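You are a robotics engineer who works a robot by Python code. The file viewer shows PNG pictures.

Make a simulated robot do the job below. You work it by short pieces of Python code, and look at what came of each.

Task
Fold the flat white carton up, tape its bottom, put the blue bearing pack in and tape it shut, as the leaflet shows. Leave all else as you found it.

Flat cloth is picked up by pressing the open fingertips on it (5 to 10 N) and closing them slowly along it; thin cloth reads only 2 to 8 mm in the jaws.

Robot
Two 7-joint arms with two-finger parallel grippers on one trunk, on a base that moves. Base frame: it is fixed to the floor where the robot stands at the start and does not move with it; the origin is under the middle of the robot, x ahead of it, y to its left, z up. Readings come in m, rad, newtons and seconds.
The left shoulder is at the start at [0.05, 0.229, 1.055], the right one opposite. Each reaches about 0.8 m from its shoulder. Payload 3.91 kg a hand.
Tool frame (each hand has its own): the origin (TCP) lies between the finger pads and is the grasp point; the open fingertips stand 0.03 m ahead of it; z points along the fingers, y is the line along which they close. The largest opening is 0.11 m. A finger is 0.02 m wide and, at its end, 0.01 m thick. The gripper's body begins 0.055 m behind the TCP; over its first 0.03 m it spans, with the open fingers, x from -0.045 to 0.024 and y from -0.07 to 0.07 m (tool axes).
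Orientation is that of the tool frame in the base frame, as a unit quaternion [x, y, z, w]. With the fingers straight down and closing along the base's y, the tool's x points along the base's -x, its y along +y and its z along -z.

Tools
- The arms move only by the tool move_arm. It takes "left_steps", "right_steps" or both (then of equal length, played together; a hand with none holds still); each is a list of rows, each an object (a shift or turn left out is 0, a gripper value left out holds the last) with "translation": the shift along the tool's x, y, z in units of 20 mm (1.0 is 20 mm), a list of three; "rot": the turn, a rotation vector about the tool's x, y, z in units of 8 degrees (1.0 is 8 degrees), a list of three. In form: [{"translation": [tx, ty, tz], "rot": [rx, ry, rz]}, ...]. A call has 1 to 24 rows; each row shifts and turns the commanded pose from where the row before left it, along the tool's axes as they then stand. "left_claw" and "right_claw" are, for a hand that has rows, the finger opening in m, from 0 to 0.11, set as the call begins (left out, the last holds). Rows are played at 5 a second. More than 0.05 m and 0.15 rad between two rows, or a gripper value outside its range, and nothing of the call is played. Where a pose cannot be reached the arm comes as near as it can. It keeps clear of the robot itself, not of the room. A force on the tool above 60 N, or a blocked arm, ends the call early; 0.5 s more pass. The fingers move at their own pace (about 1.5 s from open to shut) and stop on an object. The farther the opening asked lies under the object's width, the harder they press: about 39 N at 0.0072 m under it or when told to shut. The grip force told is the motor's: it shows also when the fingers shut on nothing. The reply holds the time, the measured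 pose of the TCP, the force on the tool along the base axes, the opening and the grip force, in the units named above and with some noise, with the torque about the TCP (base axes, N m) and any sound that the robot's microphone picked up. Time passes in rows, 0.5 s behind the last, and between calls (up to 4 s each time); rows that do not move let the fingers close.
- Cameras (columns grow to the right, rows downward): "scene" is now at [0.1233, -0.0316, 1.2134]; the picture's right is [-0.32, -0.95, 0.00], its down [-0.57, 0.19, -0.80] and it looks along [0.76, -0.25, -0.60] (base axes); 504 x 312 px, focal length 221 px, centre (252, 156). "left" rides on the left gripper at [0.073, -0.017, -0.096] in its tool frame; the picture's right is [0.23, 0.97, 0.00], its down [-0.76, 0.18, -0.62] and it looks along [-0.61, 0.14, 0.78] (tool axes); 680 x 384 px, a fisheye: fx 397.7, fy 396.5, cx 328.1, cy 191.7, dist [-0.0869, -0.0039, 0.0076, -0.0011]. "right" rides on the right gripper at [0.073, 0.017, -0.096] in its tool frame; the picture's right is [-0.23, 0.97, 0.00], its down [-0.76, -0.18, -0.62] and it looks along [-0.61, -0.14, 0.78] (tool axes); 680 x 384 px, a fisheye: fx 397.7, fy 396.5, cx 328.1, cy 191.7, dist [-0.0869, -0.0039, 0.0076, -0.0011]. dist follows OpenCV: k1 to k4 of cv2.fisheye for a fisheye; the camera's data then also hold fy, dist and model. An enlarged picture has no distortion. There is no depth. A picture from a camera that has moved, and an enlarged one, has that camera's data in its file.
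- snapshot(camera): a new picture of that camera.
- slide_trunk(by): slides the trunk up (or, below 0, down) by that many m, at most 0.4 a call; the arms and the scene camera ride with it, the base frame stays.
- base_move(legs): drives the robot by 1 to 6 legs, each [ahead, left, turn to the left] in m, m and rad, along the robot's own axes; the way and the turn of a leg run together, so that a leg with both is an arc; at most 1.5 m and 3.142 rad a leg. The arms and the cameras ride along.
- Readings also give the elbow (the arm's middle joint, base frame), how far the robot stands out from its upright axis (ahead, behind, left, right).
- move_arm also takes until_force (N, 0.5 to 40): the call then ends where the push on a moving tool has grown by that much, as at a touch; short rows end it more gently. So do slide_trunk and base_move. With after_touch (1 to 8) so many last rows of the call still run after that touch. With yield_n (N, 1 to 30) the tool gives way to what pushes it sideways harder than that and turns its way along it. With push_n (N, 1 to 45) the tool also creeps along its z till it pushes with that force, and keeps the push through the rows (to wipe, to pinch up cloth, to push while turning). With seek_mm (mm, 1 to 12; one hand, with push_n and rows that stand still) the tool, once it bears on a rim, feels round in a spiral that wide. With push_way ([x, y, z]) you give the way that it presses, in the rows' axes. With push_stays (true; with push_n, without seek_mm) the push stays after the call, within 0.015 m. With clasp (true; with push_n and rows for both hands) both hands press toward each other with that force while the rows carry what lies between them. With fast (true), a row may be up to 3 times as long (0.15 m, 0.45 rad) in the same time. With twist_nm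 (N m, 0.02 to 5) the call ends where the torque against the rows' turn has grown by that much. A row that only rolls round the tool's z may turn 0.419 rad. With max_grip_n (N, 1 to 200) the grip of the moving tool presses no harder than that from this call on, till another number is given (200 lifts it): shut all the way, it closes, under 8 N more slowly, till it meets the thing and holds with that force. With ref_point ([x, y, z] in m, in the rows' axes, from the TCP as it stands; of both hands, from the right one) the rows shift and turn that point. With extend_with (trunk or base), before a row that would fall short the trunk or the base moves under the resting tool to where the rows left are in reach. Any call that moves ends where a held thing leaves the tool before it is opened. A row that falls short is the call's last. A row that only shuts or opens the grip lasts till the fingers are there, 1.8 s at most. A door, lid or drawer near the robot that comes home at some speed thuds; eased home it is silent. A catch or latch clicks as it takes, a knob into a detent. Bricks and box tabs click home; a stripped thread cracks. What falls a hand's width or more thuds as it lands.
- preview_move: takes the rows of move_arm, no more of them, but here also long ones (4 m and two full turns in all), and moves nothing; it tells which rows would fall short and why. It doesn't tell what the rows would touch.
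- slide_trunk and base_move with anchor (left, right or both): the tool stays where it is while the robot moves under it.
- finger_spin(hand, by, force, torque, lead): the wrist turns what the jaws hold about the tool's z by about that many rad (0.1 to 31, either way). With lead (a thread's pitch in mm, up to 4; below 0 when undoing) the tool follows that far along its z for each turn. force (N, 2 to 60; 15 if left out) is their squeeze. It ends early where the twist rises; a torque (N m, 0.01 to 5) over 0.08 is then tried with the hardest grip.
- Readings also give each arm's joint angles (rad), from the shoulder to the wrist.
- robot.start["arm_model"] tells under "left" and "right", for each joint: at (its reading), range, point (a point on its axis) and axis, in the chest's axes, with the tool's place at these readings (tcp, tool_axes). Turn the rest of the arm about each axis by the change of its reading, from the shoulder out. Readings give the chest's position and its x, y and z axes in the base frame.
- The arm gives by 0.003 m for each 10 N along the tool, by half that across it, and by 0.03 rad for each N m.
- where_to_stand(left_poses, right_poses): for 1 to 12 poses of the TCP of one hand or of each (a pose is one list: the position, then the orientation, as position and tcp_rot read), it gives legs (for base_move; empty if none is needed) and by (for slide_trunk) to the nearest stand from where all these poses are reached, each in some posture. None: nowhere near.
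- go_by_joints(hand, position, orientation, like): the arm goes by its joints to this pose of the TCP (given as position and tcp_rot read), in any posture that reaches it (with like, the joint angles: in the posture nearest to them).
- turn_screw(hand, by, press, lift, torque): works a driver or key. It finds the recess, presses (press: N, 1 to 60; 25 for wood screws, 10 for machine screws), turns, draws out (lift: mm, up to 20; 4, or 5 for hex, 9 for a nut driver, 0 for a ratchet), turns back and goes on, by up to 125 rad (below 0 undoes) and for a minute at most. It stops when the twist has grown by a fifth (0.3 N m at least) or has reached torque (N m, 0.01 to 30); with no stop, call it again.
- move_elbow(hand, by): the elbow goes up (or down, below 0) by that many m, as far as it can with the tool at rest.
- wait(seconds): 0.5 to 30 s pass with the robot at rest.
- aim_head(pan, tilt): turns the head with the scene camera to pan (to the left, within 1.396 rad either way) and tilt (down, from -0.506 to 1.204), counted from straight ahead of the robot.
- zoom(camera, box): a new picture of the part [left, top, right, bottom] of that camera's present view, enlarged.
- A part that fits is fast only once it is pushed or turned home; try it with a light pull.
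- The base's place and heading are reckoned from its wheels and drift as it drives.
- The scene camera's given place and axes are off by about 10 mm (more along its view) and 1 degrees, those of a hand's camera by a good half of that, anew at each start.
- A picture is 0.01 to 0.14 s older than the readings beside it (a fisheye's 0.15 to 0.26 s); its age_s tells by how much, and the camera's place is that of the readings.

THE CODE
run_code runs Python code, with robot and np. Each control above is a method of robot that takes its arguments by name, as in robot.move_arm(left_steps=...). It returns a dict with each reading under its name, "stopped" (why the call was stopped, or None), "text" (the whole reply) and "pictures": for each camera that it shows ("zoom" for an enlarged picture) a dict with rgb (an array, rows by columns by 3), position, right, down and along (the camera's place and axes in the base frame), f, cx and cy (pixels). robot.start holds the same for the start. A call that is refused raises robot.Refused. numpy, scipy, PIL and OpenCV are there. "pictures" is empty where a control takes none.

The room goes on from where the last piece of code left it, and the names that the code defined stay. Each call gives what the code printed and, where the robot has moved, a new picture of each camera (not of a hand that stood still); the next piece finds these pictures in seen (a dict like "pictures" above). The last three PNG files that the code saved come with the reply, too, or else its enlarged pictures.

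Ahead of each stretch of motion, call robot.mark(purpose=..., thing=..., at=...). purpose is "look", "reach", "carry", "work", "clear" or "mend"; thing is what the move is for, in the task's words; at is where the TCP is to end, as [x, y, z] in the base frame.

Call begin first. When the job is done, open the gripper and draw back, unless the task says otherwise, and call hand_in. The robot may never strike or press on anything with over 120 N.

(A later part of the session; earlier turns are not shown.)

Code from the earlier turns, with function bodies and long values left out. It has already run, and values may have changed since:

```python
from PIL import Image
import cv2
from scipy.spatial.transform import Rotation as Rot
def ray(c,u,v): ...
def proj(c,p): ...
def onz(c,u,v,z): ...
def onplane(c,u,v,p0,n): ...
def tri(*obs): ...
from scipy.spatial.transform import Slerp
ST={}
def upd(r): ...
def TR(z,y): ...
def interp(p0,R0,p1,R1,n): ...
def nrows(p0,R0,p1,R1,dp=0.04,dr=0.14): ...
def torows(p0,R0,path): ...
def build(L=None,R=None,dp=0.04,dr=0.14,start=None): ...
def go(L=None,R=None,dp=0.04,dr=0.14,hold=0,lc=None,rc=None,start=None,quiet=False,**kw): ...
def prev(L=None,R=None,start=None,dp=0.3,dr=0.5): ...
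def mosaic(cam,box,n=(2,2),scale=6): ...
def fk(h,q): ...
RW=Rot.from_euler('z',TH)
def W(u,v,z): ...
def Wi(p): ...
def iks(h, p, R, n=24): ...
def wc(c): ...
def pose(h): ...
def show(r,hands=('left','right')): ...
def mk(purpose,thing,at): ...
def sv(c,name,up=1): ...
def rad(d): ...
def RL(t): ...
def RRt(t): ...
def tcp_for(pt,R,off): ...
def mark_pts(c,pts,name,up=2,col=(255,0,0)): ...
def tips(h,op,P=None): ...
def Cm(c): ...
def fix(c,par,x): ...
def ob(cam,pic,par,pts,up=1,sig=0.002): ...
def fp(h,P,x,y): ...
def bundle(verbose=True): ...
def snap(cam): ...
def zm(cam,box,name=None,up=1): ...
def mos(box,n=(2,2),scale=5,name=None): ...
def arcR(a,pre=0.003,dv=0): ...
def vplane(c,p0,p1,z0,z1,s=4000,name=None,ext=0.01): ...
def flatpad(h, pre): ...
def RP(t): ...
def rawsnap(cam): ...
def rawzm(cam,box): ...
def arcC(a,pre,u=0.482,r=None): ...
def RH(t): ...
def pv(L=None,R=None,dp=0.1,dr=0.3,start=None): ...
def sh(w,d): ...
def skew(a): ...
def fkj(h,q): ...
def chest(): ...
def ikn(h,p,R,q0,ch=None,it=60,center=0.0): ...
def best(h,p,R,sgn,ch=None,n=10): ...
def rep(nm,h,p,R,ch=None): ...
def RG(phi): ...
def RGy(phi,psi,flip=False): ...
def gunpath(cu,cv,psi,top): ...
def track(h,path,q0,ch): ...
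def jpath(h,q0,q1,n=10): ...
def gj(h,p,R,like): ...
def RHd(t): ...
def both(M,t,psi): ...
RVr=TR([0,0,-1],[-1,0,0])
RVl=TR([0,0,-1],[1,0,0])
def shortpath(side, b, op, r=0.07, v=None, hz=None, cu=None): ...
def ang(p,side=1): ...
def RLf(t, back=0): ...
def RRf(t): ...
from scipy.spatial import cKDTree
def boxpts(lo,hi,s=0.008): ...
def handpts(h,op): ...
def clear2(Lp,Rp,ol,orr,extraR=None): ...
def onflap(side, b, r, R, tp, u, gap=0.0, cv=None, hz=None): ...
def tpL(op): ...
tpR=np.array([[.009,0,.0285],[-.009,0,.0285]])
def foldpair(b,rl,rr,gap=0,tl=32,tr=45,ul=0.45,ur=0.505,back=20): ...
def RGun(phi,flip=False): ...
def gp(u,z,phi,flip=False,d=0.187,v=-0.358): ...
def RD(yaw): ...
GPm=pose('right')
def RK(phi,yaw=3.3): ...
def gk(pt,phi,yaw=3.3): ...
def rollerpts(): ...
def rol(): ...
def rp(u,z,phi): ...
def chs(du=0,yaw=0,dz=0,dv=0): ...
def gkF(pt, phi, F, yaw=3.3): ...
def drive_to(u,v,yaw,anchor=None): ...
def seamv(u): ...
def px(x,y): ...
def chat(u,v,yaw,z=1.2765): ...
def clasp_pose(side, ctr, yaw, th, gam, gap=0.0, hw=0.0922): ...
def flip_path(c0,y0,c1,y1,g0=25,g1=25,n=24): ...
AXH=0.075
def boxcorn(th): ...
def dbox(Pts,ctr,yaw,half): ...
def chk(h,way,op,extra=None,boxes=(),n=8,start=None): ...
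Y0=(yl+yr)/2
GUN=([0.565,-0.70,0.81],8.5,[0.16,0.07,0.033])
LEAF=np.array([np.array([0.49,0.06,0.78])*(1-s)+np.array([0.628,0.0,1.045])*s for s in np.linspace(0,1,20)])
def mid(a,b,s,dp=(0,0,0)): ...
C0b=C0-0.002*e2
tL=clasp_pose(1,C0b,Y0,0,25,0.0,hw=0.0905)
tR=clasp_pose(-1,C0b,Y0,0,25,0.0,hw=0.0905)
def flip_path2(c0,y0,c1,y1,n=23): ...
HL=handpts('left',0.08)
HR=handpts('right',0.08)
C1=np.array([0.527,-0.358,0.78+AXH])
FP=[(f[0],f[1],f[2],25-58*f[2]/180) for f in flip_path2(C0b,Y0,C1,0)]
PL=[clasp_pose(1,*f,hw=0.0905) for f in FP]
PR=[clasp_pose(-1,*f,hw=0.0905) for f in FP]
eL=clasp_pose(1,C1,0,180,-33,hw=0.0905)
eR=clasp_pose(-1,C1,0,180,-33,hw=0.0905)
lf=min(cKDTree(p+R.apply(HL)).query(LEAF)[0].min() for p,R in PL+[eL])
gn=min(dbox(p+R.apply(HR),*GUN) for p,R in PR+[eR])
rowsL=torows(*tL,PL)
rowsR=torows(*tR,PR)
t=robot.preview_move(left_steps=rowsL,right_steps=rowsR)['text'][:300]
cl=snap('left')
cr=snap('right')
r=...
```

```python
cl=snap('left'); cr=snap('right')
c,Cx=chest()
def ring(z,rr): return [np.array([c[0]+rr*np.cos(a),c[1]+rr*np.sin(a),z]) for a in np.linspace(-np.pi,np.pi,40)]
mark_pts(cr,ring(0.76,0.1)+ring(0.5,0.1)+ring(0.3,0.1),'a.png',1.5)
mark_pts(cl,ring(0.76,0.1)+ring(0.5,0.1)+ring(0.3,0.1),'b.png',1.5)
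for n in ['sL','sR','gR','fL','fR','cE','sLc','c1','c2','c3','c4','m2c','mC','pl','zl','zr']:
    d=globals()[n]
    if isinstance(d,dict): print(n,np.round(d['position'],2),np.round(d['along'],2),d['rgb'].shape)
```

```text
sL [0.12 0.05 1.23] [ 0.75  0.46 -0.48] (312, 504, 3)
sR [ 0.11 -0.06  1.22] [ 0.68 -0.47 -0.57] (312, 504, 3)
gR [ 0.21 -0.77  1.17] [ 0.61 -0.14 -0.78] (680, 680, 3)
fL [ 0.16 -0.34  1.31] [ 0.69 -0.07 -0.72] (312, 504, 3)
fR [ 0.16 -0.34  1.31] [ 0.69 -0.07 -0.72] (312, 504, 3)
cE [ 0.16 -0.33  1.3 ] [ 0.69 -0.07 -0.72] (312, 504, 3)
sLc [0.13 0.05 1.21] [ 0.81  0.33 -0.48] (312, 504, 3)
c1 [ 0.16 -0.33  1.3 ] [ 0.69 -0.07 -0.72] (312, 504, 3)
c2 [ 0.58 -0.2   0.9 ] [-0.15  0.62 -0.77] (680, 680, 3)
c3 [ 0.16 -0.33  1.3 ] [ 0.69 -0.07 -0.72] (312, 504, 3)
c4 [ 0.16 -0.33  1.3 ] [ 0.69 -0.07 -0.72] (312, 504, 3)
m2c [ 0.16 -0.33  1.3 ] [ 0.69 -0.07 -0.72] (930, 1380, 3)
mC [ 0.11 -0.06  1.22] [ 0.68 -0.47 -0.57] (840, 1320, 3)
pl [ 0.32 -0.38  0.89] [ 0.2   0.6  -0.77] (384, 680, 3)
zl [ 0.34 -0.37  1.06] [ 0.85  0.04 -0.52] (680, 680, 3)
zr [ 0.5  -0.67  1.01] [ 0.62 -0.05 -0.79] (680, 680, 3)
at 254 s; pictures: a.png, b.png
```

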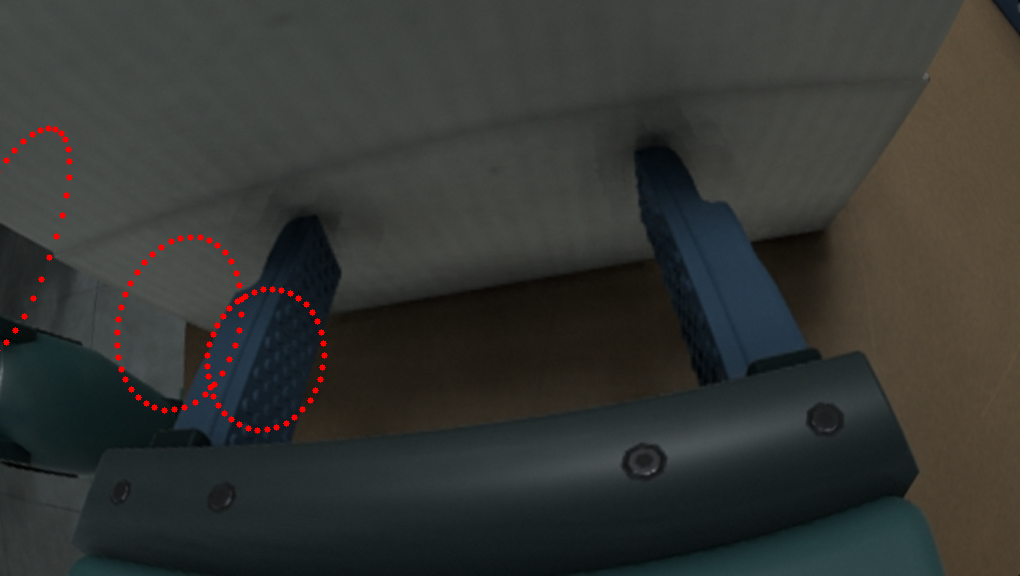

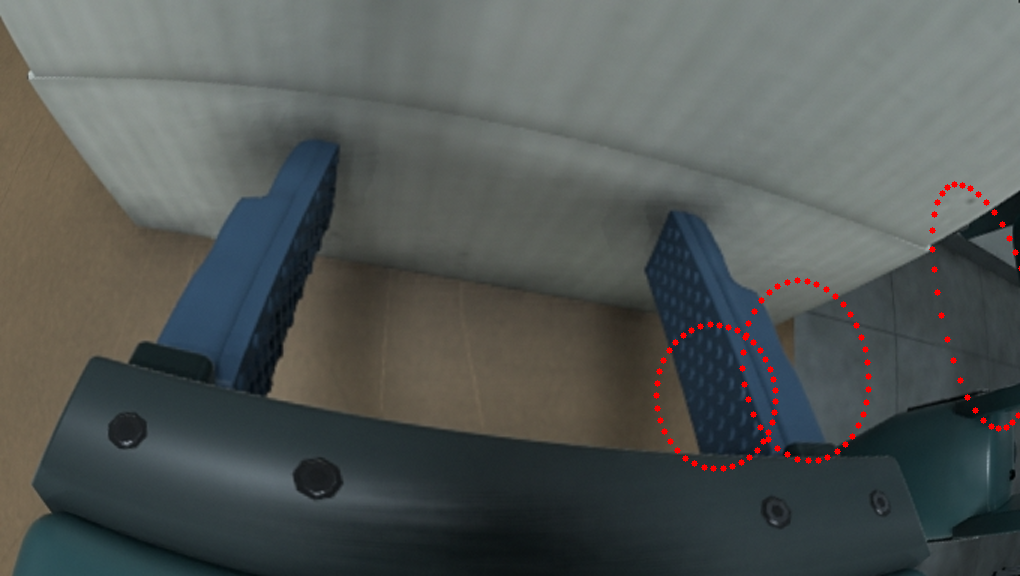

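```python
for z in(0.7,0.6,0.5,0.3,0.1): print(z,onz(cr,60/1.5,400/1.5,z),onz(cr,170/1.5,410/1.5,z),'|',onz(cl,960/1.5,460/1.5,z),onz(cl,850/1.5,440/1.5,z))
z1_=zm('right',[0,170,150,320],'a.png',1); z2_=zm('left',[530,120,680,384],'b.png',1)
pk=np.array([0.9295,-0.382,0.82]); Rg=Rot.from_euler('z',rad(12))*RVr
print(robot.where_to_stand(right_poses=[list(map(float,W(*pk)))+list(map(float,(RW*Rg).as_quat()))]))
```

```text
0.7 [ 0.1596 -0.4541  0.7   ] [ 0.2927 -0.4676  0.7   ] | [ 0.0951 -0.2096  0.7   ] [ 0.258  -0.2291  0.7   ]
0.6 [ 0.0243 -0.4297  0.6   ] [ 0.2042 -0.4481  0.6   ] | [-0.066  -0.2136  0.6   ] [ 0.1549 -0.24    0.6   ]
0.5 [-0.1109 -0.4054  0.5   ] [ 0.1156 -0.4285  0.5   ] | [-0.2271 -0.2175  0.5   ] [ 0.0518 -0.2509  0.5   ]
0.3 [-0.3814 -0.3567  0.3   ] [-0.0615 -0.3893  0.3   ] | [-0.5492 -0.2254  0.3   ] [-0.1544 -0.2727  0.3   ]
0.1 [-0.6519 -0.308   0.1   ] [-0.2387 -0.3502  0.1   ] | [-0.8713 -0.2333  0.1   ] [-0.3605 -0.2945  0.1   ]
{'stopped': None, 'text': 'legs: [[0.075, -0.075, 0.0], [0.0, 0.0, 1.571]]\nby: -0.4', 'legs': [[0.075, -0.075, 0.0], [0.0, 0.0, 1.571]], 'by': -0.4, 'pictures': {}}
at 254 s; pictures: scene, a.png, b.png
```

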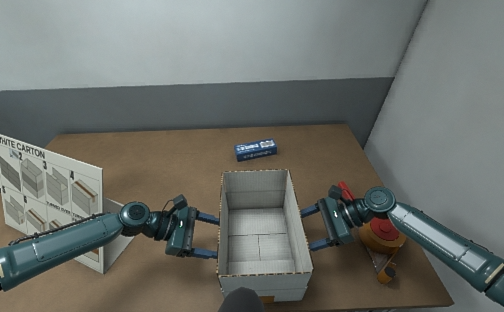

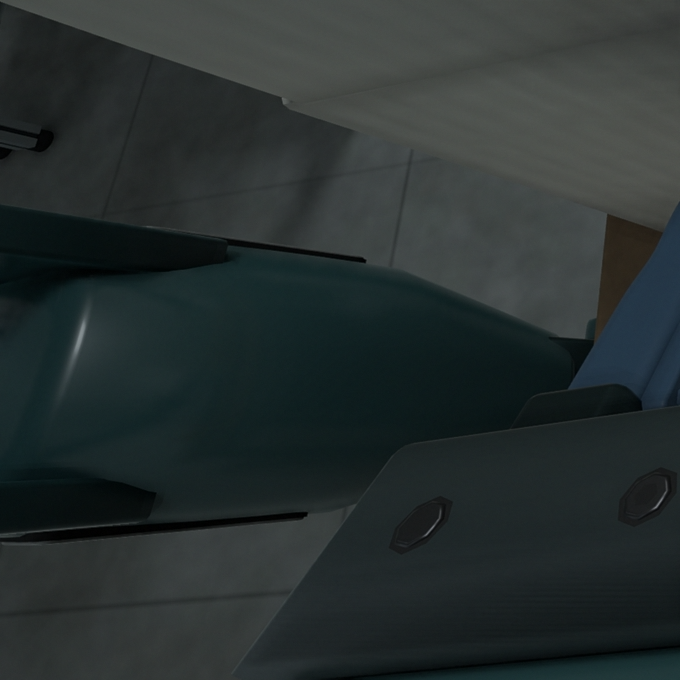

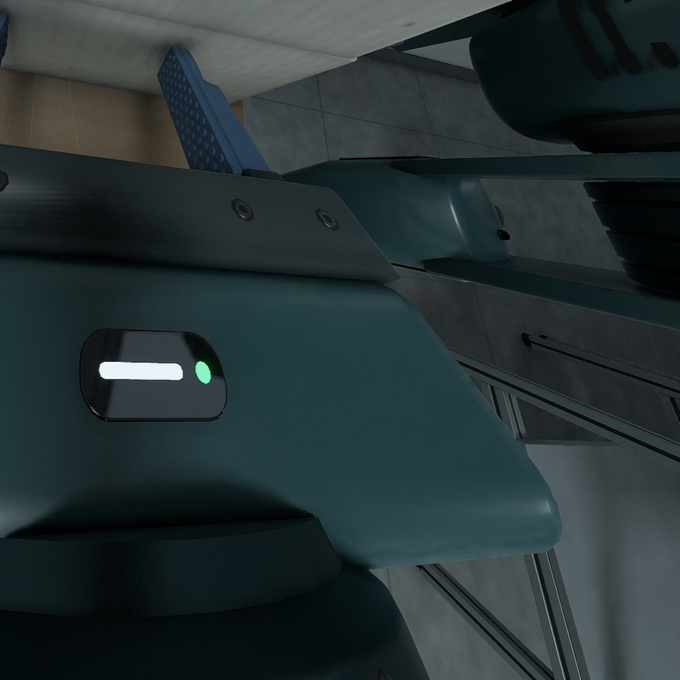

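```python
z1_=zm('right',[0,0,60,384]); z2_=zm('left',[620,0,680,384])
c,Cx=chest()
def ln(u,v,zs): return [np.array([c[0]+u,c[1]+v,z]) for z in zs]
for cc_,nm,s in((z1_,'a.png',-1),(z2_,'b.png',1)):
    im=cv2.resize(cc_['rgb'],None,fx=1.4,fy=1.4)
    for u,col in((0,(255,0,0)),(0.1,(0,255,0)),(0.2,(0,100,255))):
        for z in(0.4,0.5,0.6,0.7,0.78,0.9,1.0):
            q=proj(cc_,np.array([c[0]+u,c[1]+s*0.11,z]))*1.4
            if abs(q).max()<3000:
                cv2.circle(im,(int(q[0]),int(q[1])),4,col,-1); cv2.putText(im,'%.2f'%z,(int(q[0])+5,int(q[1])),0,0.45,col,1)
    Image.fromarray(im).save(nm)
```

```text
at 254 s; pictures: a.png, b.png
```

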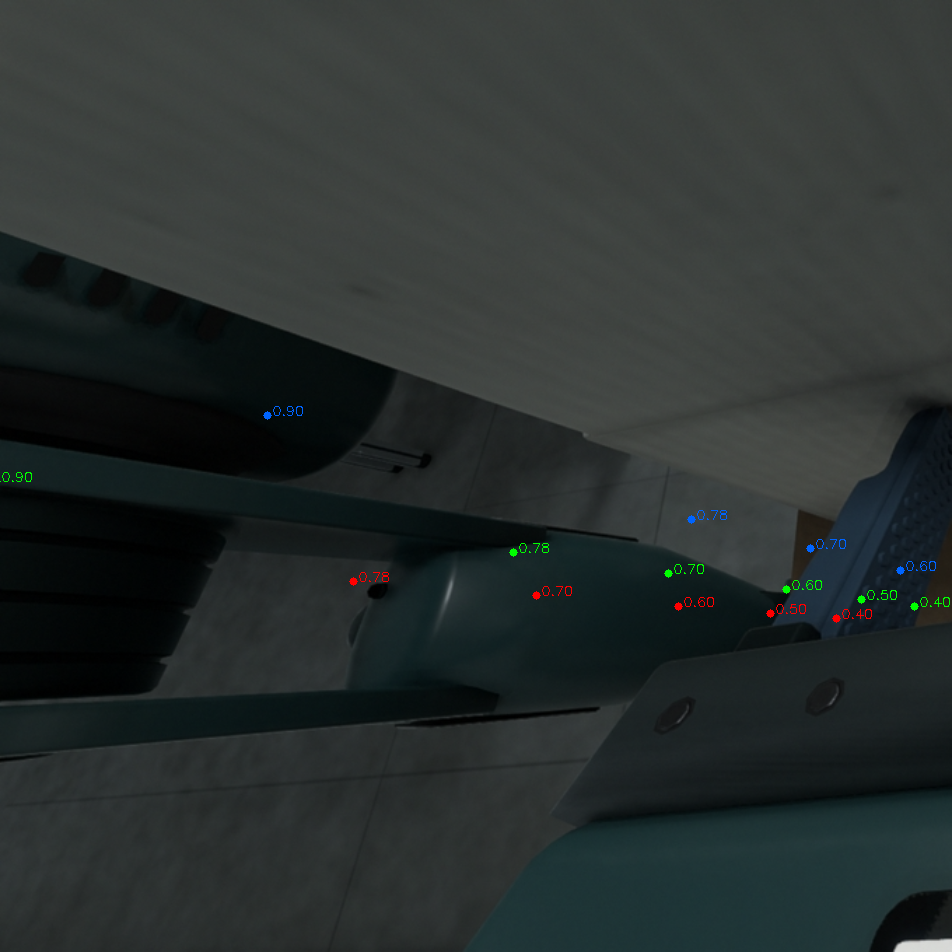

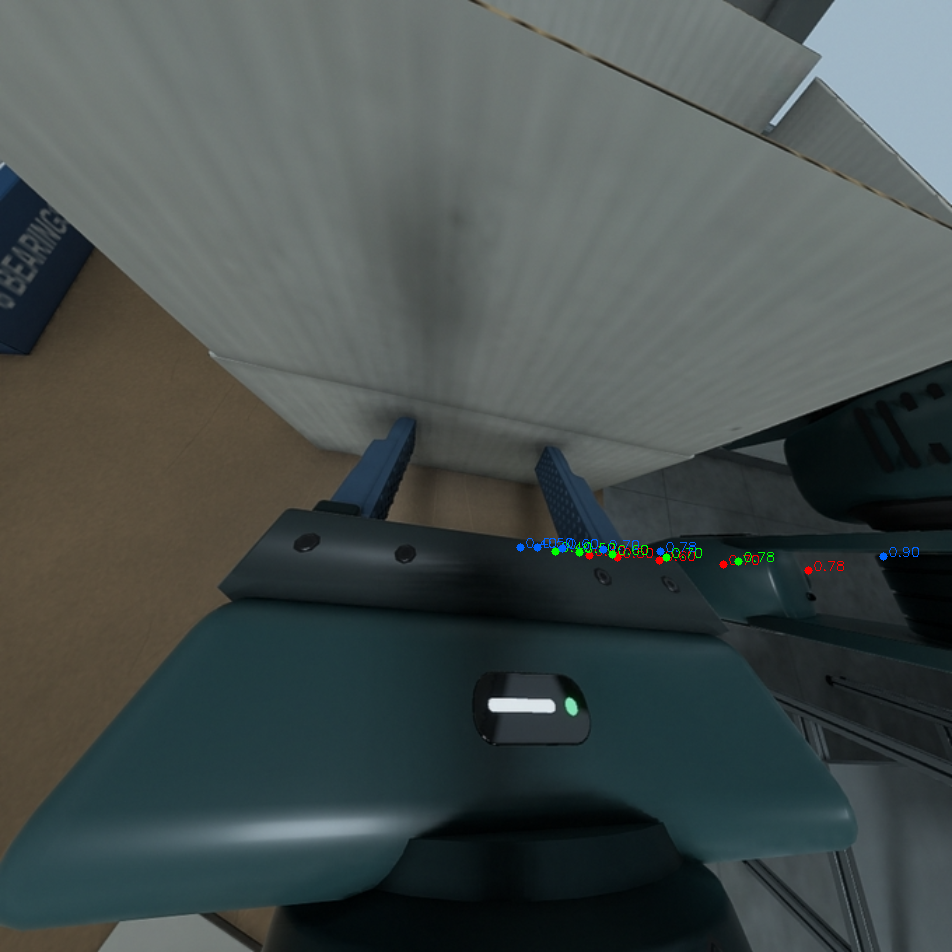

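```python
PK=np.array([0.9295,-0.382,0.823])
def Rpk(t): return Rot.from_euler('z',rad(12))*Rot.from_euler('y',-rad(t))*RVl
def rep1(nm,h,p,R,ch):
    b=best(h,p,R,-1,ch,n=8); print('%-22s'%nm,h[0],'none' if b is None else 'margin %.2f q %s elbow %s'%(b[0],b[1].round(2),b[2].round(2)))
for (u,v,y,z) in[(0.145,-0.33,60,1.2765),(0.16,-0.33,55,1.2765),(0.16,-0.33,50,1.24),(0.17,-0.33,45,1.2765)]:
    ch=chat(u,v,y,z); print(u,y,z)
    for t in(6,12): rep1('pack t=%d'%t,'right',PK+[0,0,-0.006],Rpk(t),ch)
    rep1('over box','right',[0.527,-0.358,1.05],RD(0),ch); rep1('in box','right',[0.527,-0.358,0.822],RD(0),ch)
```

```text
0.145 60 1.2765
pack t=6               r margin 0.37 q [ 0.65  0.7   1.02  0.41 -0.23 -1.21  1.32] elbow [ 0.63 -0.38  1.1 ]
pack t=12              r margin 0.63 q [ 0.51  0.6   1.    0.66 -0.1  -1.22  1.31] elbow [ 0.6  -0.38  1.07]
over box               r none
in box                 r margin 0.31 q [ 0.13  1.45 -1.27  2.2   0.58 -0.86  2.17] elbow [ 0.64 -0.54  1.22]
0.16 55 1.2765
pack t=6               r margin 0.49 q [ 0.69  0.56  0.99  0.53 -0.3  -1.25  1.32] elbow [ 0.62 -0.38  1.09]
pack t=12              r margin 0.70 q [ 0.57  0.49  0.95  0.74 -0.17 -1.24  1.32] elbow [ 0.6  -0.39  1.06]
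over box               r none
in box                 r margin 0.31 q [ 0.16  1.35 -1.22  2.21  0.61 -0.98  2.07] elbow [ 0.63 -0.57  1.19]
0.16 50 1.24
pack t=6               r margin 0.59 q [ 0.82  0.45  1.01  0.62 -0.46 -1.34  1.29] elbow [ 0.61 -0.38  1.06]
pack t=12              r margin 0.77 q [ 0.49  0.86 -0.23  0.81  0.83 -1.19  1.81] elbow [ 0.62 -0.5   1.07]
over box               r none
in box                 r margin 0.23 q [ 0.34  1.35 -1.26  2.29  0.73 -1.11  1.98] elbow [ 0.62 -0.6   1.16]
0.17 45 1.2765
pack t=6               r margin 0.21 q [ 0.92  0.49  0.83  0.24 -0.41 -1.12  1.43] elbow [ 0.64 -0.41  1.13]
pack t=12              r margin 0.57 q [ 0.75  0.37  0.82  0.6  -0.28 -1.18  1.37] elbow [ 0.6  -0.4   1.08]
over box               r none
in box                 r margin 0.36 q [ 0.32  1.17 -1.25  2.15  0.68 -1.16  1.89] elbow [ 0.6  -0.62  1.15]
at 254 s; pictures: none, as the robot has not moved
```

```python
CU2,CV2,HZ2,LZ2=0.5265,-0.358,0.880,0.8845
def nearflapL(b,r,R,v,cu=None,hz=None,gap=0.0):
    cu=cu or CU2; hz=hz or HZ2; b_=rad(b)
    e=np.array([np.sin(b_),0,np.cos(b_)]); n=np.array([-np.cos(b_),0,np.sin(b_)])
    T=R.apply(np.array([[x,y,0.0295] for x in(-.009,.009) for y in(-.008,.008)])); c=T.mean(0); off=((T-c)@n).min()
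    return np.array([cu-0.1305,v,hz])+e*r+n*(0.003+gap-off)-c
for (u,v,y,z) in[(0.0,-0.33,0,1.2765),(0.04,-0.33,0,1.2765),(0.0,-0.33,0,1.19)]:
    ch=chat(u,v,y,z); print(u,y,z)
    rep1('anchor pose','right',[0.60,-0.37,1.03],Rot.from_euler('z',rad(50))*RD(0)*Rot.from_euler('z',rad(100)),ch)
    rep1('in box','right',[0.527,-0.358,0.822],RD(0),ch)
    rep1('far flap 0','right',shortpath(1,0,0.11,0.07,CV2-0.03,HZ2,CU2),RVr,ch)
    rep1('far flap 90','right',shortpath(1,90,0.11,0.068,CV2-0.03,HZ2,CU2),RVr,ch)
    for hd in(0,-15):
        Rn=Rot.from_euler('z',rad(hd))*RHd(38)
        rep1('near 0 hd%d'%hd,'left',nearflapL(0,0.06,Rn,CV2+0.008),Rn,ch); rep1('near 100','left',nearflapL(100,0.05,Rn,CV2+0.008),Rn,ch)
    rep1('left long 0','left',onflap(1,0,0.068,RLf(32,20),tpL(0.036),0.456,0,CV2,LZ2),RLf(32,20),ch)
    rep1('right long 0','right',onflap(-1,0,0.068,RRf(45),tpR,0.51,0,CV2,LZ2),RRf(45),ch)
    rep1('gun','right',GPm[0],GPm[1],ch)
```

```text
0.0 0 1.2765
anchor pose            r margin 0.43 q [ 1.47  0.03 -1.57  0.73  1.5  -1.49  1.58] elbow [ 0.36 -0.55  1.24]
in box                 r margin 0.42 q [ 1.01  0.02 -1.44  0.76  1.09 -1.25  0.79] elbow [ 0.31 -0.54  1.11]
far flap 0             r margin 0.43 q [ 1.37  0.03 -1.53  0.66  1.41 -1.43 -0.94] elbow [ 0.35 -0.55  1.21]
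far flap 90            r margin 0.62 q [ 1.22  0.22 -1.56  1.09  1.3  -1.36 -0.67] elbow [ 0.34 -0.61  1.17]
near 0 hd0             l margin 0.45 q [ 0.07  0.05 -1.05  2.01 -0.68 -1.5   0.94] elbow [ 0.08 -0.1   0.97]
near 100               l margin 0.57 q [ 0.45  0.19 -1.28  1.74 -0.39 -1.44  1.32] elbow [ 0.19 -0.06  1.  ]
near 0 hd-15           l margin 0.39 q [ 0.4   0.34 -1.3   2.12 -0.32 -1.47  1.09] elbow [ 0.17 -0.02  1.  ]
near 100               l margin 0.68 q [ 0.56  0.35 -1.39  1.84 -0.24 -1.23  1.26] elbow [ 0.21 -0.01  1.03]
left long 0            l margin 0.55 q [ 0.55  0.58 -0.78  1.97  0.92 -1.25  0.82] elbow [0.2  0.06 1.06]
right long 0           r margin 0.88 q [ 0.93  0.74 -1.1   1.4   1.84 -1.12 -1.21] elbow [ 0.25 -0.75  1.14]
gun                    r none
0.04 0 1.2765
anchor pose            r margin 0.54 q [ 1.5   0.17 -1.64  1.06  1.54 -1.47  1.77] elbow [ 0.4  -0.59  1.25]
in box                 r margin 0.54 q [ 0.98  0.14 -1.49  1.04  1.06 -1.29  0.96] elbow [ 0.35 -0.58  1.11]
far flap 0             r margin 0.58 q [ 1.38  0.18 -1.6   1.01  1.44 -1.42 -0.73] elbow [ 0.39 -0.6   1.22]
far flap 90            r margin 0.65 q [ 1.22  0.3  -1.6   1.32  1.27 -1.36 -0.52] elbow [ 0.37 -0.63  1.17]
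near 0 hd0             l margin 0.41 q [-0.13  0.01 -1.04  2.08 -0.84 -1.43  0.87] elbow [ 0.06 -0.11  0.97]
near 100               l margin 0.56 q [ 0.25  0.16 -1.2   1.83 -0.56 -1.44  1.22] elbow [ 0.17 -0.07  0.98]
near 0 hd-15           l margin 0.32 q [ 0.14  0.28 -1.2   2.19 -0.51 -1.44  0.93] elbow [ 0.14 -0.03  0.98]
near 100               l margin 0.58 q [ 0.44  0.36 -1.36  1.93 -0.34 -1.29  1.22] elbow [ 0.22 -0.01  1.01]
left long 0            l margin 0.40 q [ 0.47  0.63 -0.79  2.11  0.86 -1.26  0.9 ] elbow [0.22 0.07 1.05]
right long 0           r margin 0.92 q [ 0.82  0.83 -1.04  1.59  1.78 -1.09 -1.12] elbow [ 0.26 -0.78  1.13]
gun                    r margin 0.45 q [ 1.    0.41 -1.14  0.48  1.16 -1.19 -0.11] elbow [ 0.34 -0.66  1.12]
0.0 0 1.19
anchor pose            r margin 0.43 q [ 1.66  0.04 -1.65  0.75  1.68 -1.58  1.58] elbow [ 0.36 -0.55  1.21]
in box                 r margin 0.54 q [ 1.2   0.14 -1.55  1.05  1.27 -1.36  0.94] elbow [ 0.34 -0.58  1.08]
far flap 0             r margin 0.48 q [ 1.55  0.08 -1.61  0.76  1.58 -1.53 -0.88] elbow [ 0.36 -0.56  1.18]
far flap 90            r margin 0.58 q [ 1.44  0.27 -1.64  1.23  1.48 -1.43 -0.6 ] elbow [ 0.35 -0.62  1.15]
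near 0 hd0             l margin 0.25 q [ 0.03 -0.15 -0.96  2.17 -0.76 -1.63  0.62] elbow [ 0.07 -0.16  0.89]
near 100               l margin 0.42 q [ 0.25  0.01 -0.97  1.94 -0.52 -1.53  0.88] elbow [ 0.14 -0.11  0.89]
near 0 hd-15           l margin 0.22 q [ 1.03  0.33 -1.62  2.29  0.12 -1.75  1.5 ] elbow [ 0.31 -0.02  1.04]
near 100               l margin 0.47 q [ 0.65  0.34 -1.3   2.04 -0.09 -1.45  1.14] elbow [ 0.23 -0.01  0.96]
left long 0            l margin 0.45 q [ 0.91  0.7  -0.97  2.06  1.14 -1.26  1.04] elbow [0.25 0.09 1.05]
right long 0           r margin 0.75 q [ 1.02  0.78 -1.01  1.52  1.84 -1.25 -1.03] elbow [ 0.25 -0.76  1.08]
gun                    r margin 0.37 q [ 1.22  0.39 -1.4   0.41  1.41 -1.29 -0.13] elbow [ 0.33 -0.66  1.09]
at 254 s; pictures: none, as the robot has not moved
```

```python
BOXU=([CU2,CV2,0.878],0,[0.134,0.092,0.098])
pl_,Rl_=pose('left'); pr_,Rr_=pose('right')
oL=(pl_+[0,0.018,0.004],Rl_); oR=(pr_+[0,-0.018,0.004],Rr_)
parkL=(np.array([0.43,-0.21,1.04]),RLf(35,35))
ancR=(np.array([0.61,-0.40,1.04]),Rpk(0))
WL=[oL,mid(oL,parkL,0.45,(0,0.012,0.005)),parkL]
WR=[oR,(np.array([0.55,-0.50,1.0]),Slerp([0,1],Rot.concatenate([Rr_,ancR[1]]))(0.3)),ancR]
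chk('left',WL[1:],0.08,None,[BOXU],start=oL); chk('right',WR[1:],0.09,None,[BOXU,GUN],start=oR)
cur=oL
for w in WL[1:]:
    print('leaf',min(cKDTree(p+R.apply(HL)).query(LEAF)[0].min() for p,R in interp(*cur,*w,6))); cur=w
print(clear2(parkL,ancR,0.0,0.09))
print(pv(L=WL,R=WR))
for (u,v,y) in[(0.135,-0.33,28),(0.155,-0.33,55)]: rep1('anchor','right',*ancR,chat(u,v,y))
q0=best('right',*ancR,-1,chat(0.118,-0.328,0))[1]; print(q0)
for s in np.linspace(0,1,6):
    e,m,el,qs=track('right',[ancR],q0,chat(0.118+0.037*s,-0.33,55*s)); q0=qs[-1]; print(round(e,4),m.round(2),q0.round(2),el[-1].round(2))
```

```text
left [0.015 0.076 0.383]
left [0.012 0.13  0.271]
right [0.02  0.04  0.085 0.459]
right [0.01  0.191 0.194 0.487]
leaf 0.04469575405359213
leaf 0.1346936822909376
0.17700882037336857
left hand would fall short: row 9 (row 9: joint 4 at its end (1 is at the shoulder); short by 0.019 m and 0.192 rad; the last pose is in reach with the trunk moved by -0.3 m; with extend_with the robot looks for a place from which [n=9]
anchor                 r margin 0.26 q [ 1.19  1.16 -1.29  2.08  1.41 -1.58  2.74] elbow [ 0.53 -0.69  1.23]
anchor                 r margin 0.06 q [ 1.08  2.05 -1.43  2.45  1.48 -1.21  2.76] elbow [ 0.54 -0.67  1.34]
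[ 1.5196  0.4002 -1.6458  1.5119  1.5291 -1.4736  2.4769]
0.0 [0.52] [ 1.54  0.39 -1.68  1.51  1.55 -1.45  2.48] [ 0.46 -0.66  1.27]
0.0 [0.38] [ 1.54  0.69 -1.67  1.76  1.52 -1.45  2.62] [ 0.5  -0.68  1.27]
0.0001 [0.28] [ 1.49  1.   -1.63  1.97  1.48 -1.47  2.72] [ 0.53 -0.69  1.26]
0.0001 [0.22] [ 1.4   1.33 -1.55  2.17  1.46 -1.48  2.78] [ 0.55 -0.69  1.26]
0.0001 [0.18] [ 1.28  1.67 -1.48  2.33  1.45 -1.41  2.8 ] [ 0.55 -0.69  1.28]
0.0 [0.06] [ 1.22  2.04 -1.53  2.45  1.46 -1.27  2.75] [ 0.54 -0.68  1.32]
at 254 s; pictures: scene
```

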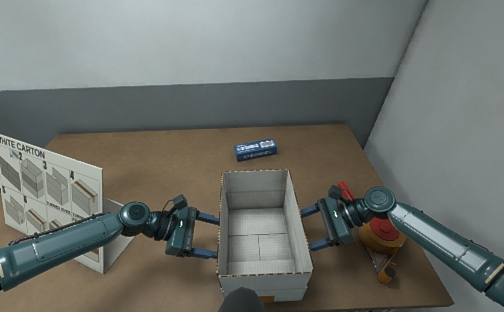

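```python
parkL=(np.array([0.44,-0.20,0.93]),RLf(42,20))
ancR=(np.array([0.66,-0.56,0.96]),Rpk(0))
WL=[oL,parkL]
WR=[oR,ancR]
chk('left',WL[1:],0.08,None,[BOXU],start=oL); chk('right',WR[1:],0.09,None,[BOXU,GUN],start=oR)
print('leaf',min(cKDTree(p+R.apply(HL)).query(LEAF)[0].min() for p,R in interp(*oL,*parkL,8)))
print(pv(L=WL,R=WR))
e,m,el,qs=track('right',interp(*oR,*ancR,8),np.array(ST['right_joint angles']),chat(0.118,-0.328,0)); q0=qs[-1]
for s in np.linspace(0,1,6):
    ch=chat(0.118+0.037*s,-0.33,55*s)
    e,m,el,qs=track('right',[ancR],q0,ch); q0=qs[-1]
    Q=(parkL[0]+parkL[1].apply(handpts('left',0.0))-[0.118,-0.328,0])@ch[1].T+[ch[0][0],ch[0][1],0]
    print(round(e,4),m.round(2),q0.round(2),el[-1].round(2),'left: box %.3f leaf %.3f'%(dbox(Q,*BOXU),cKDTree(Q).query(LEAF)[0].min()))
e,m,el,qs=track('right',interp(*ancR,PK+[0,0,0.06],Rpk(10),8),q0,ch); print(e,m.round(2),qs[-1].round(2),el.round(2))
```

```text
left [0.006 0.067 0.302]
right [0.027 0.041 0.078 0.473]
leaf 0.0448250202332267
every row is in reach [n=8]
0.0 [0.59] [ 1.27  0.64 -1.49  1.31  1.36 -1.41  2.04] [ 0.42 -0.73  1.2 ] left: box 0.038 leaf 0.148
0.0 [0.63] [ 1.21  0.98 -1.47  1.57  1.37 -1.37  2.15] [ 0.44 -0.75  1.21] left: box 0.096 leaf 0.141
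0.0 [0.71] [ 1.1   1.32 -1.42  1.77  1.39 -1.3   2.22] [ 0.46 -0.76  1.24] left: box 0.149 leaf 0.165
0.0 [0.58] [ 0.95  1.65 -1.41  1.93  1.45 -1.12  2.25] [ 0.47 -0.76  1.28] left: box 0.199 leaf 0.196
0.0 [0.48] [ 0.81  1.96 -1.51  2.03  1.53 -0.87  2.23] [ 0.5  -0.72  1.34] left: box 0.243 leaf 0.225
0.0 [0.38] [ 0.64  2.19 -1.69  2.07  1.68 -0.55  2.11] [ 0.53 -0.65  1.41] left: box 0.284 leaf 0.268
1.6167980082236725e-05 [0.48 0.57 0.67 0.78 0.83 0.87 0.94 0.87] [ 0.66  1.23 -1.    0.91  1.47 -1.    1.95] [[ 0.56 -0.64  1.39]
 [ 0.58 -0.63  1.37]
 [ 0.6  -0.62  1.35]
 [ 0.61 -0.61  1.32]
 [ 0.63 -0.6   1.29]
 [ 0.64 -0.58  1.26]
 [ 0.65 -0.56  1.22]
 [ 0.65 -0.52  1.19]]
at 254 s; pictures: scene
```

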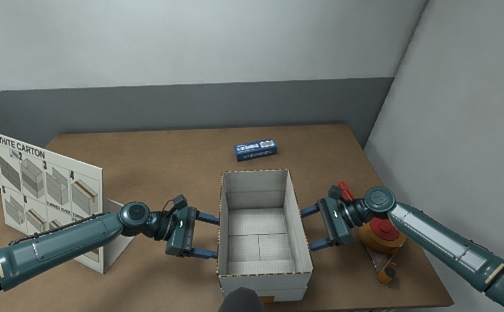

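```python
mk('clear','white carton',oR[0])
r=go(L=[(oL[0]+[0,0.003,0],oL[1])],R=[(oR[0]-[0,0.003,0],oR[1])],dp=0.011,quiet=True)
WL=[mid(oL,parkL,0.5,(0,0.012,0)),parkL]; WR=[mid(oR,ancR,0.5),ancR]
mk('reach','blue bearing pack',ancR[0])
r=go(L=WL,R=WR,lc=0.0,rc=0.09,dp=0.03,dr=0.13)
zc=zm('scene',[170,150,360,312],'a.png',2)
zPk=zm('scene',[220,125,290,169],'b.png',2)
```

```text
t 259.2 stopped: None
left [ 0.4395 -0.2     0.9296] z [ 0.256 -0.669 -0.698] y [ 0.228  0.743 -0.629] F [ 0.9 -0.1  0. ] T [ 0.01 -0.02  0.02] open 0.0008 grip 0.0
    q [ 0.72  1.16 -1.46  2.21  0.96 -0.46  0.96] elbow [0.26 0.18 1.17]
right [ 0.6612 -0.5599  0.9594] z [-0.001 -0.001 -1.   ] y [ 0.978  0.207 -0.002] F [0.  0.2 0.5] T [ 0.   -0.04 -0.01] open 0.0899 grip 0.1
    q [ 1.    0.58 -1.03  1.31  1.07 -1.63  1.95] elbow [ 0.4  -0.71  1.14]
  >> left joints allow a turn about the tool's z of: [5.585, -2.967]
  >> right joints allow a turn about the tool's z of: [1.92, -5.061]
at 259 s; pictures: scene, right, left, a.png, b.png
```

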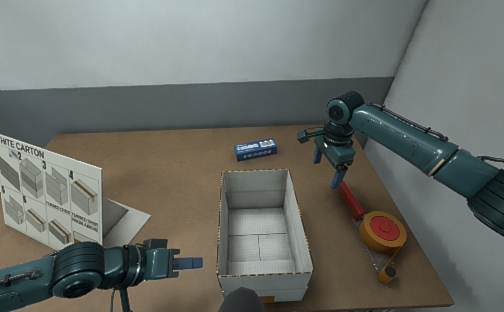

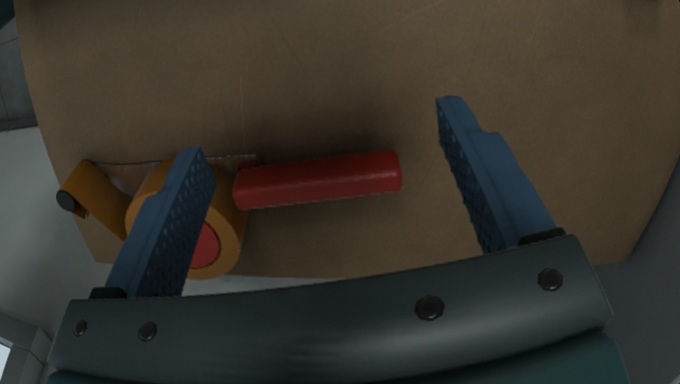

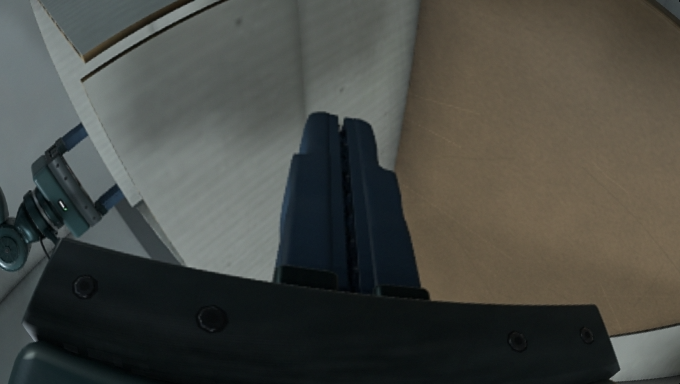

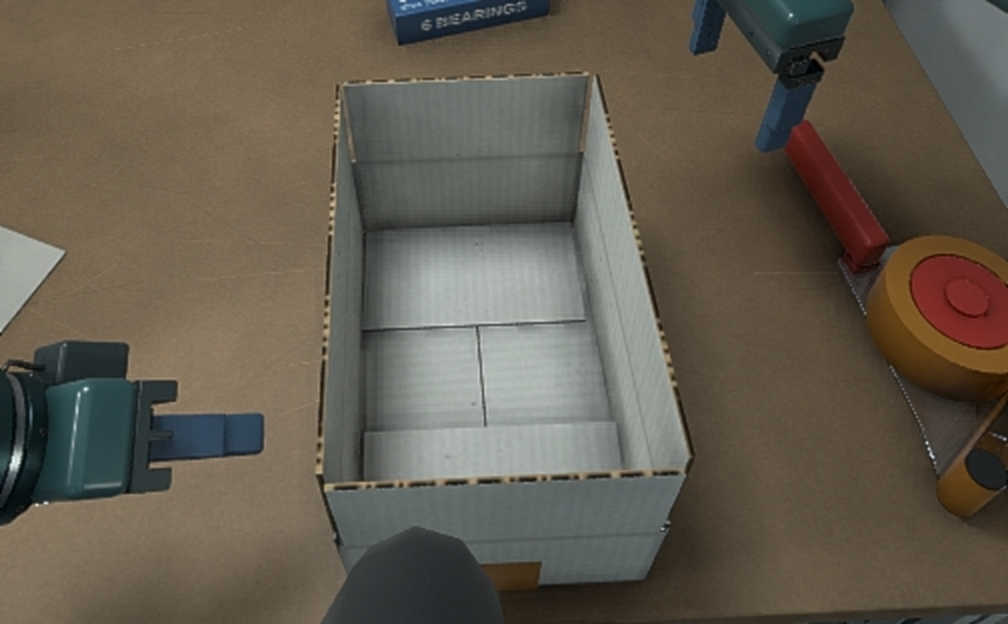

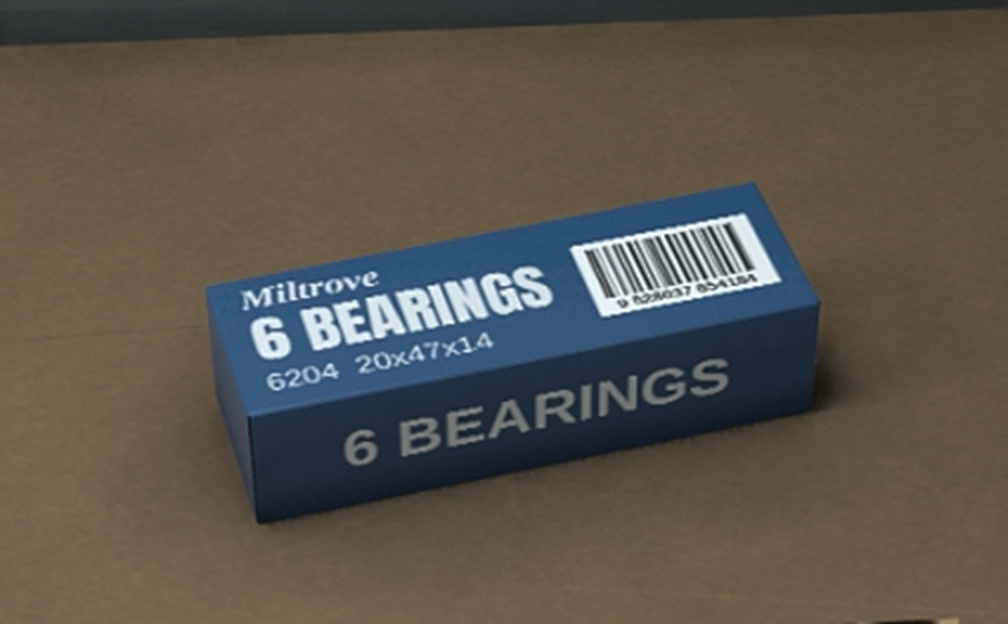

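```python
print('tail',[onplane(zc,x/2,y/2,[0.394,0,0],[1,0,0]).round(4) for x,y in[(541,535),(541,562),(540,584),(600,581)]])
T=[onz(zc,x/2,y/2,0.975) for x,y in[(318,478),(693,459),(337,84),(597,74)]]; print('long flap tips',np.round(T,4))
print('short tips',np.round([onz(zc,x/2,y/2,0.968) for x,y in[(324,486),(686,473),(342,84),(588,73)]],4))
print('hinge',np.round([onz(zc,x/2,y/2,0.8845) for x,y in[(334,539),(669,525)]],4), np.round([onz(zc,x/2,y/2,0.88) for x,y in[(354,162),(583,153)]],4))
Q=np.array([onz(zPk,x/2,y/2,0.823) for x,y in[(207,288),(753,182),(820,301),(249,415)]]); print(Q,Q.mean(0),[round(float(np.linalg.norm(Q[i]-Q[(i+1)%4])),4) for i in range(4)])
print(onz(zPk,258/2,523/2,0.78),onz(zPk,814/2,410/2,0.78))
z3_=zm('right',[0,0,60,300],'a.png',1.4)
```

```text
tail [array([ 0.394 , -0.3788,  0.8769]), array([ 0.394 , -0.3819,  0.8251]), array([ 0.394 , -0.3841,  0.7769]), array([ 0.394 , -0.4232,  0.7722])]
long flap tips [[ 0.3985 -0.267   0.975 ]
 [ 0.394  -0.4464  0.975 ]
 [ 0.653  -0.2679  0.975 ]
 [ 0.6483 -0.4489  0.975 ]]
short tips [[ 0.3971 -0.2691  0.968 ]
 [ 0.3904 -0.4432  0.968 ]
 [ 0.6593 -0.2705  0.968 ]
 [ 0.6562 -0.4447  0.968 ]]
hinge [[ 0.3981 -0.2649  0.8845]
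 [ 0.3917 -0.449   0.8845]] [[ 0.6585 -0.2709  0.88  ]
 [ 0.6535 -0.4489  0.88  ]]
[[ 0.9388 -0.2937  0.823 ]
 [ 0.9744 -0.4569  0.823 ]
 [ 0.9188 -0.4686  0.823 ]
 [ 0.8838 -0.3047  0.823 ]] [ 0.929 -0.381  0.823] [0.1671, 0.0568, 0.1675, 0.056]
[ 0.885  -0.3049  0.78  ] [ 0.9194 -0.4698  0.78  ]
at 259 s; pictures: a.png
```

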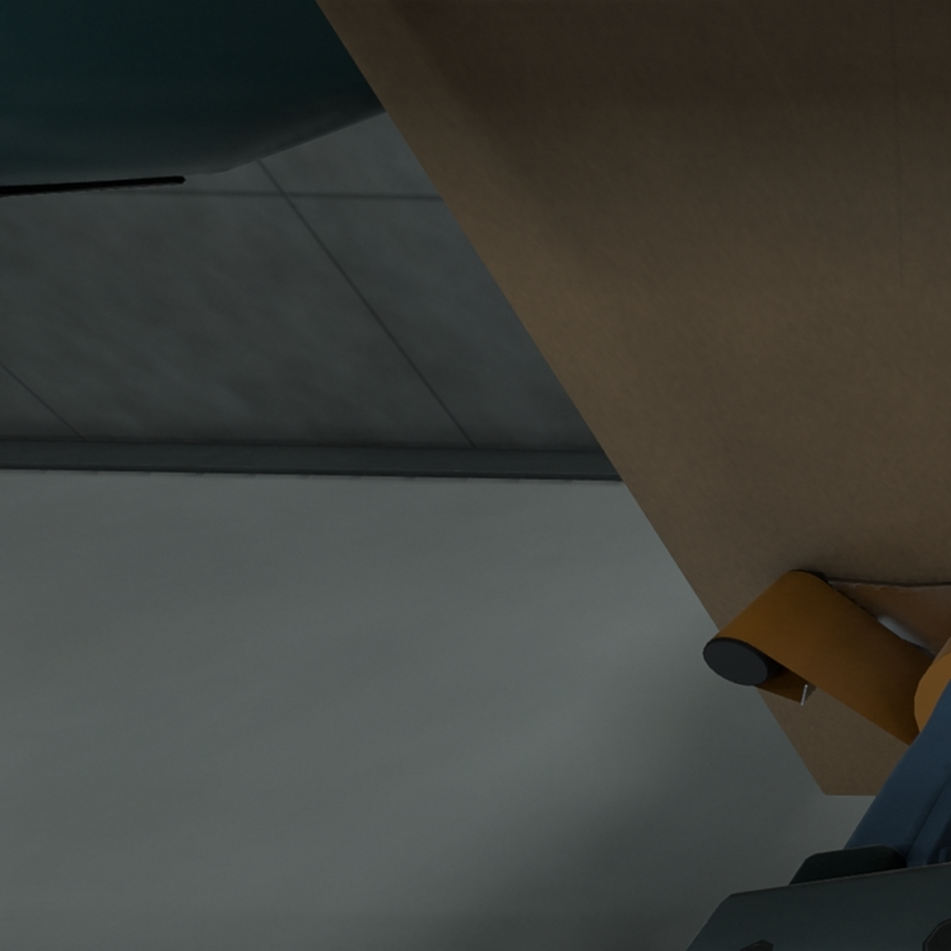

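```python
print(tri((z1_,598/1.4,709/1.4),(z3_,184/1.4,180/1.4)))
zt_=zm('scene',[245,275,305,312],'a.png',2)
Image.open('leaf.png').save('b.png')
zl_=zm('scene',[0,130,110,280],'c.png',2)
```

```text
(array([ 0.2222, -0.5152,  0.7307]), [0.0003, 0.0003])
at 259 s; pictures: a.png, b.png, c.png
```

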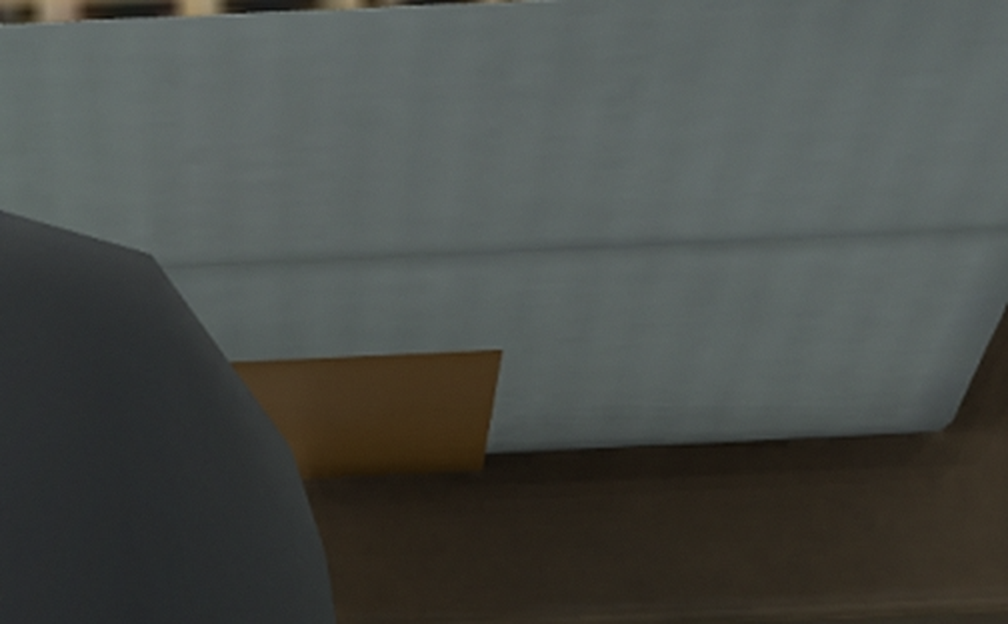

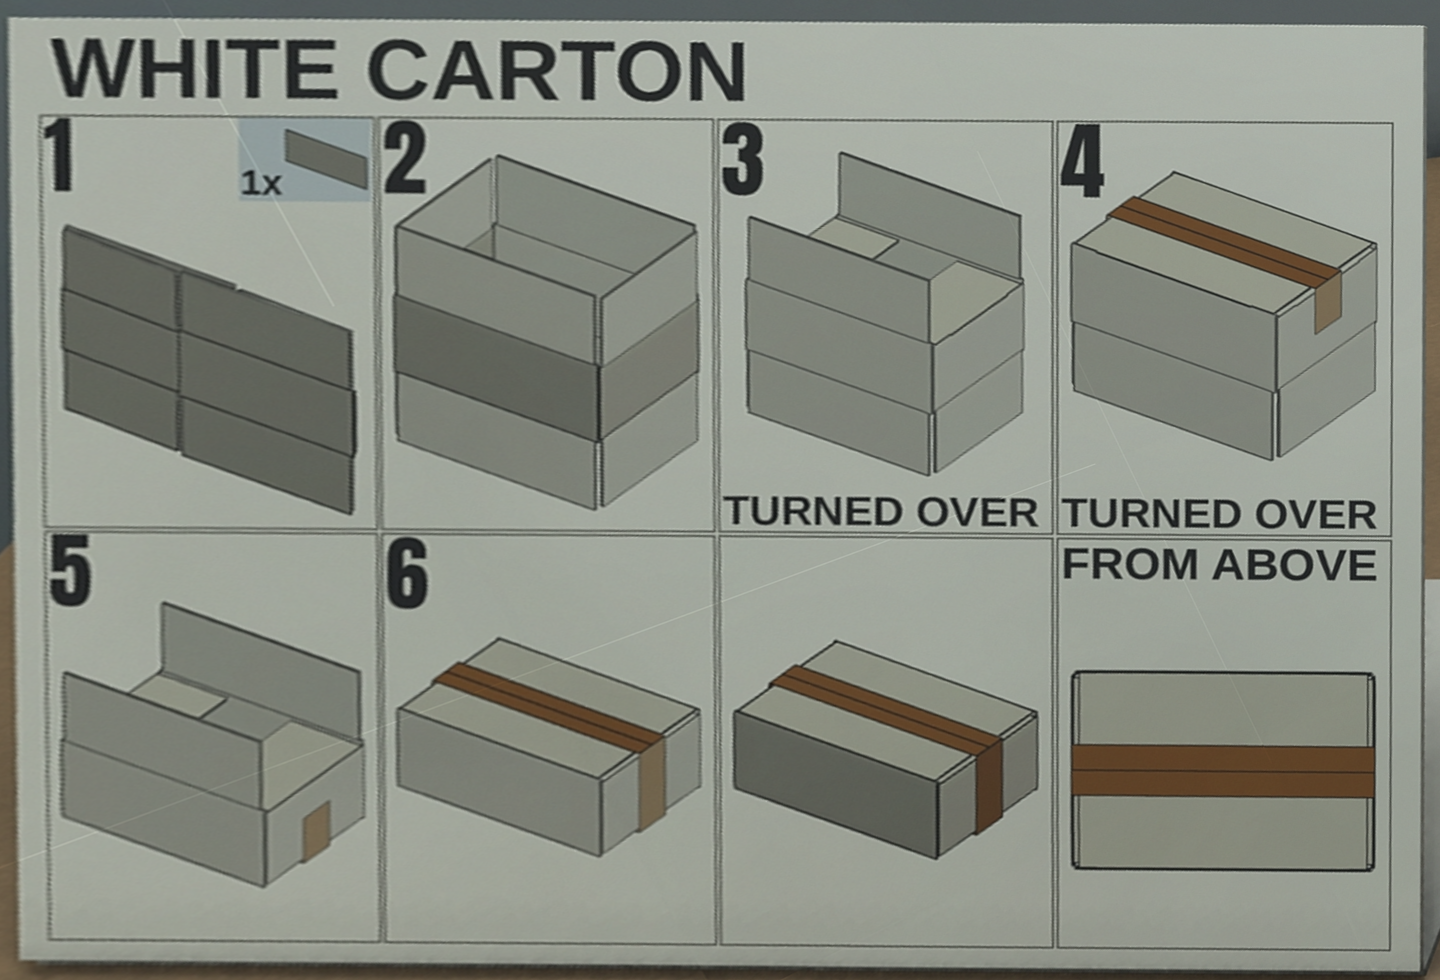

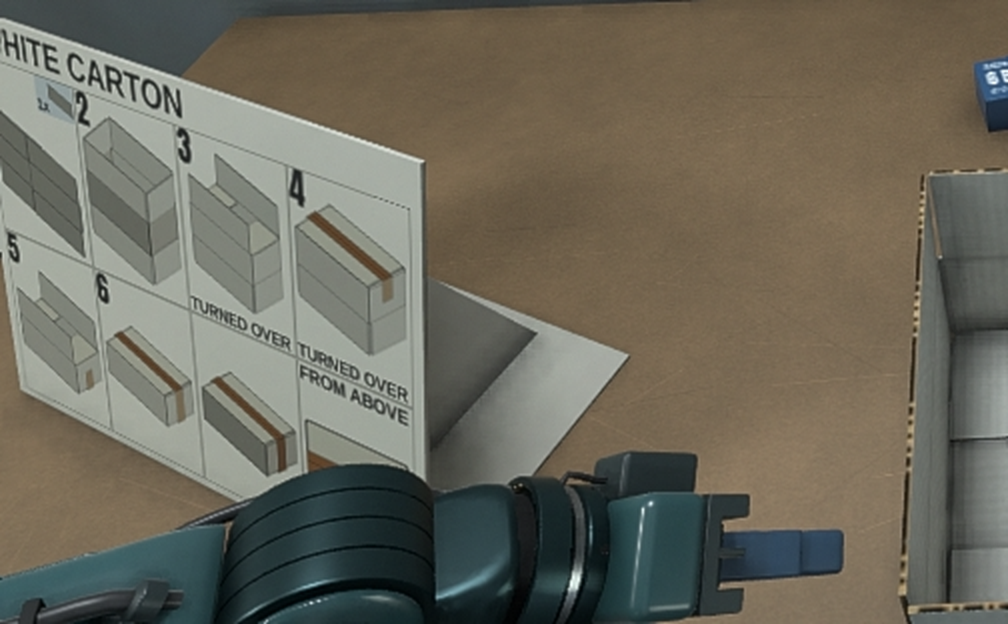

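```python
def mtri(a,b):
    o1,d1=ray(z1_,a[0]/1.4,a[1]/1.4); o2,d2=ray(z2_,b[0]/1.4,b[1]/1.4); cv=-0.328
    o2=o2*[1,-1,1]+[0,2*cv,0]; d2=d2*[1,-1,1]
    A=np.zeros((3,3));bb=np.zeros(3)
    for o,d in((o1,d1),(o2,d2)): M=np.eye(3)-np.outer(d,d);A+=M;bb+=M@o
    p=np.linalg.solve(A,bb); return (p-[0.118,cv,0]).round(3),round(float(np.linalg.norm(np.cross(p-o1,d1))),4)
print(z1_['position'],z2_['position'],z3_['position'])
print('knob',mtri((377,591),(812,597)),'outer plate',mtri((497,692),(748,617)))
Image.fromarray(z2_['rgb']).crop((440,280,680,520)).resize((960,960),Image.LANCZOS).point(lambda x:min(255,x*2)).save('a.png')
Image.fromarray(z1_['rgb']).resize((952,952),Image.LANCZOS).point(lambda x:min(255,x*3)).save('b.png')
z4_=zm('right',[0,0,20,384]); Image.fromarray(z4_['rgb']).resize((952,952),Image.LANCZOS).point(lambda x:min(255,x*3)).save('c.png')
```

```text
[ 0.5455 -0.5235  0.9854] [ 0.5475 -0.1985  0.9809] [ 0.6644 -0.4851  1.0555]
knob (array([ 0.114, -0.136,  0.829]), 0.001) outer plate (array([ 0.035, -0.171,  0.734]), 0.0019)
at 259 s; pictures: a.png, b.png, c.png
```

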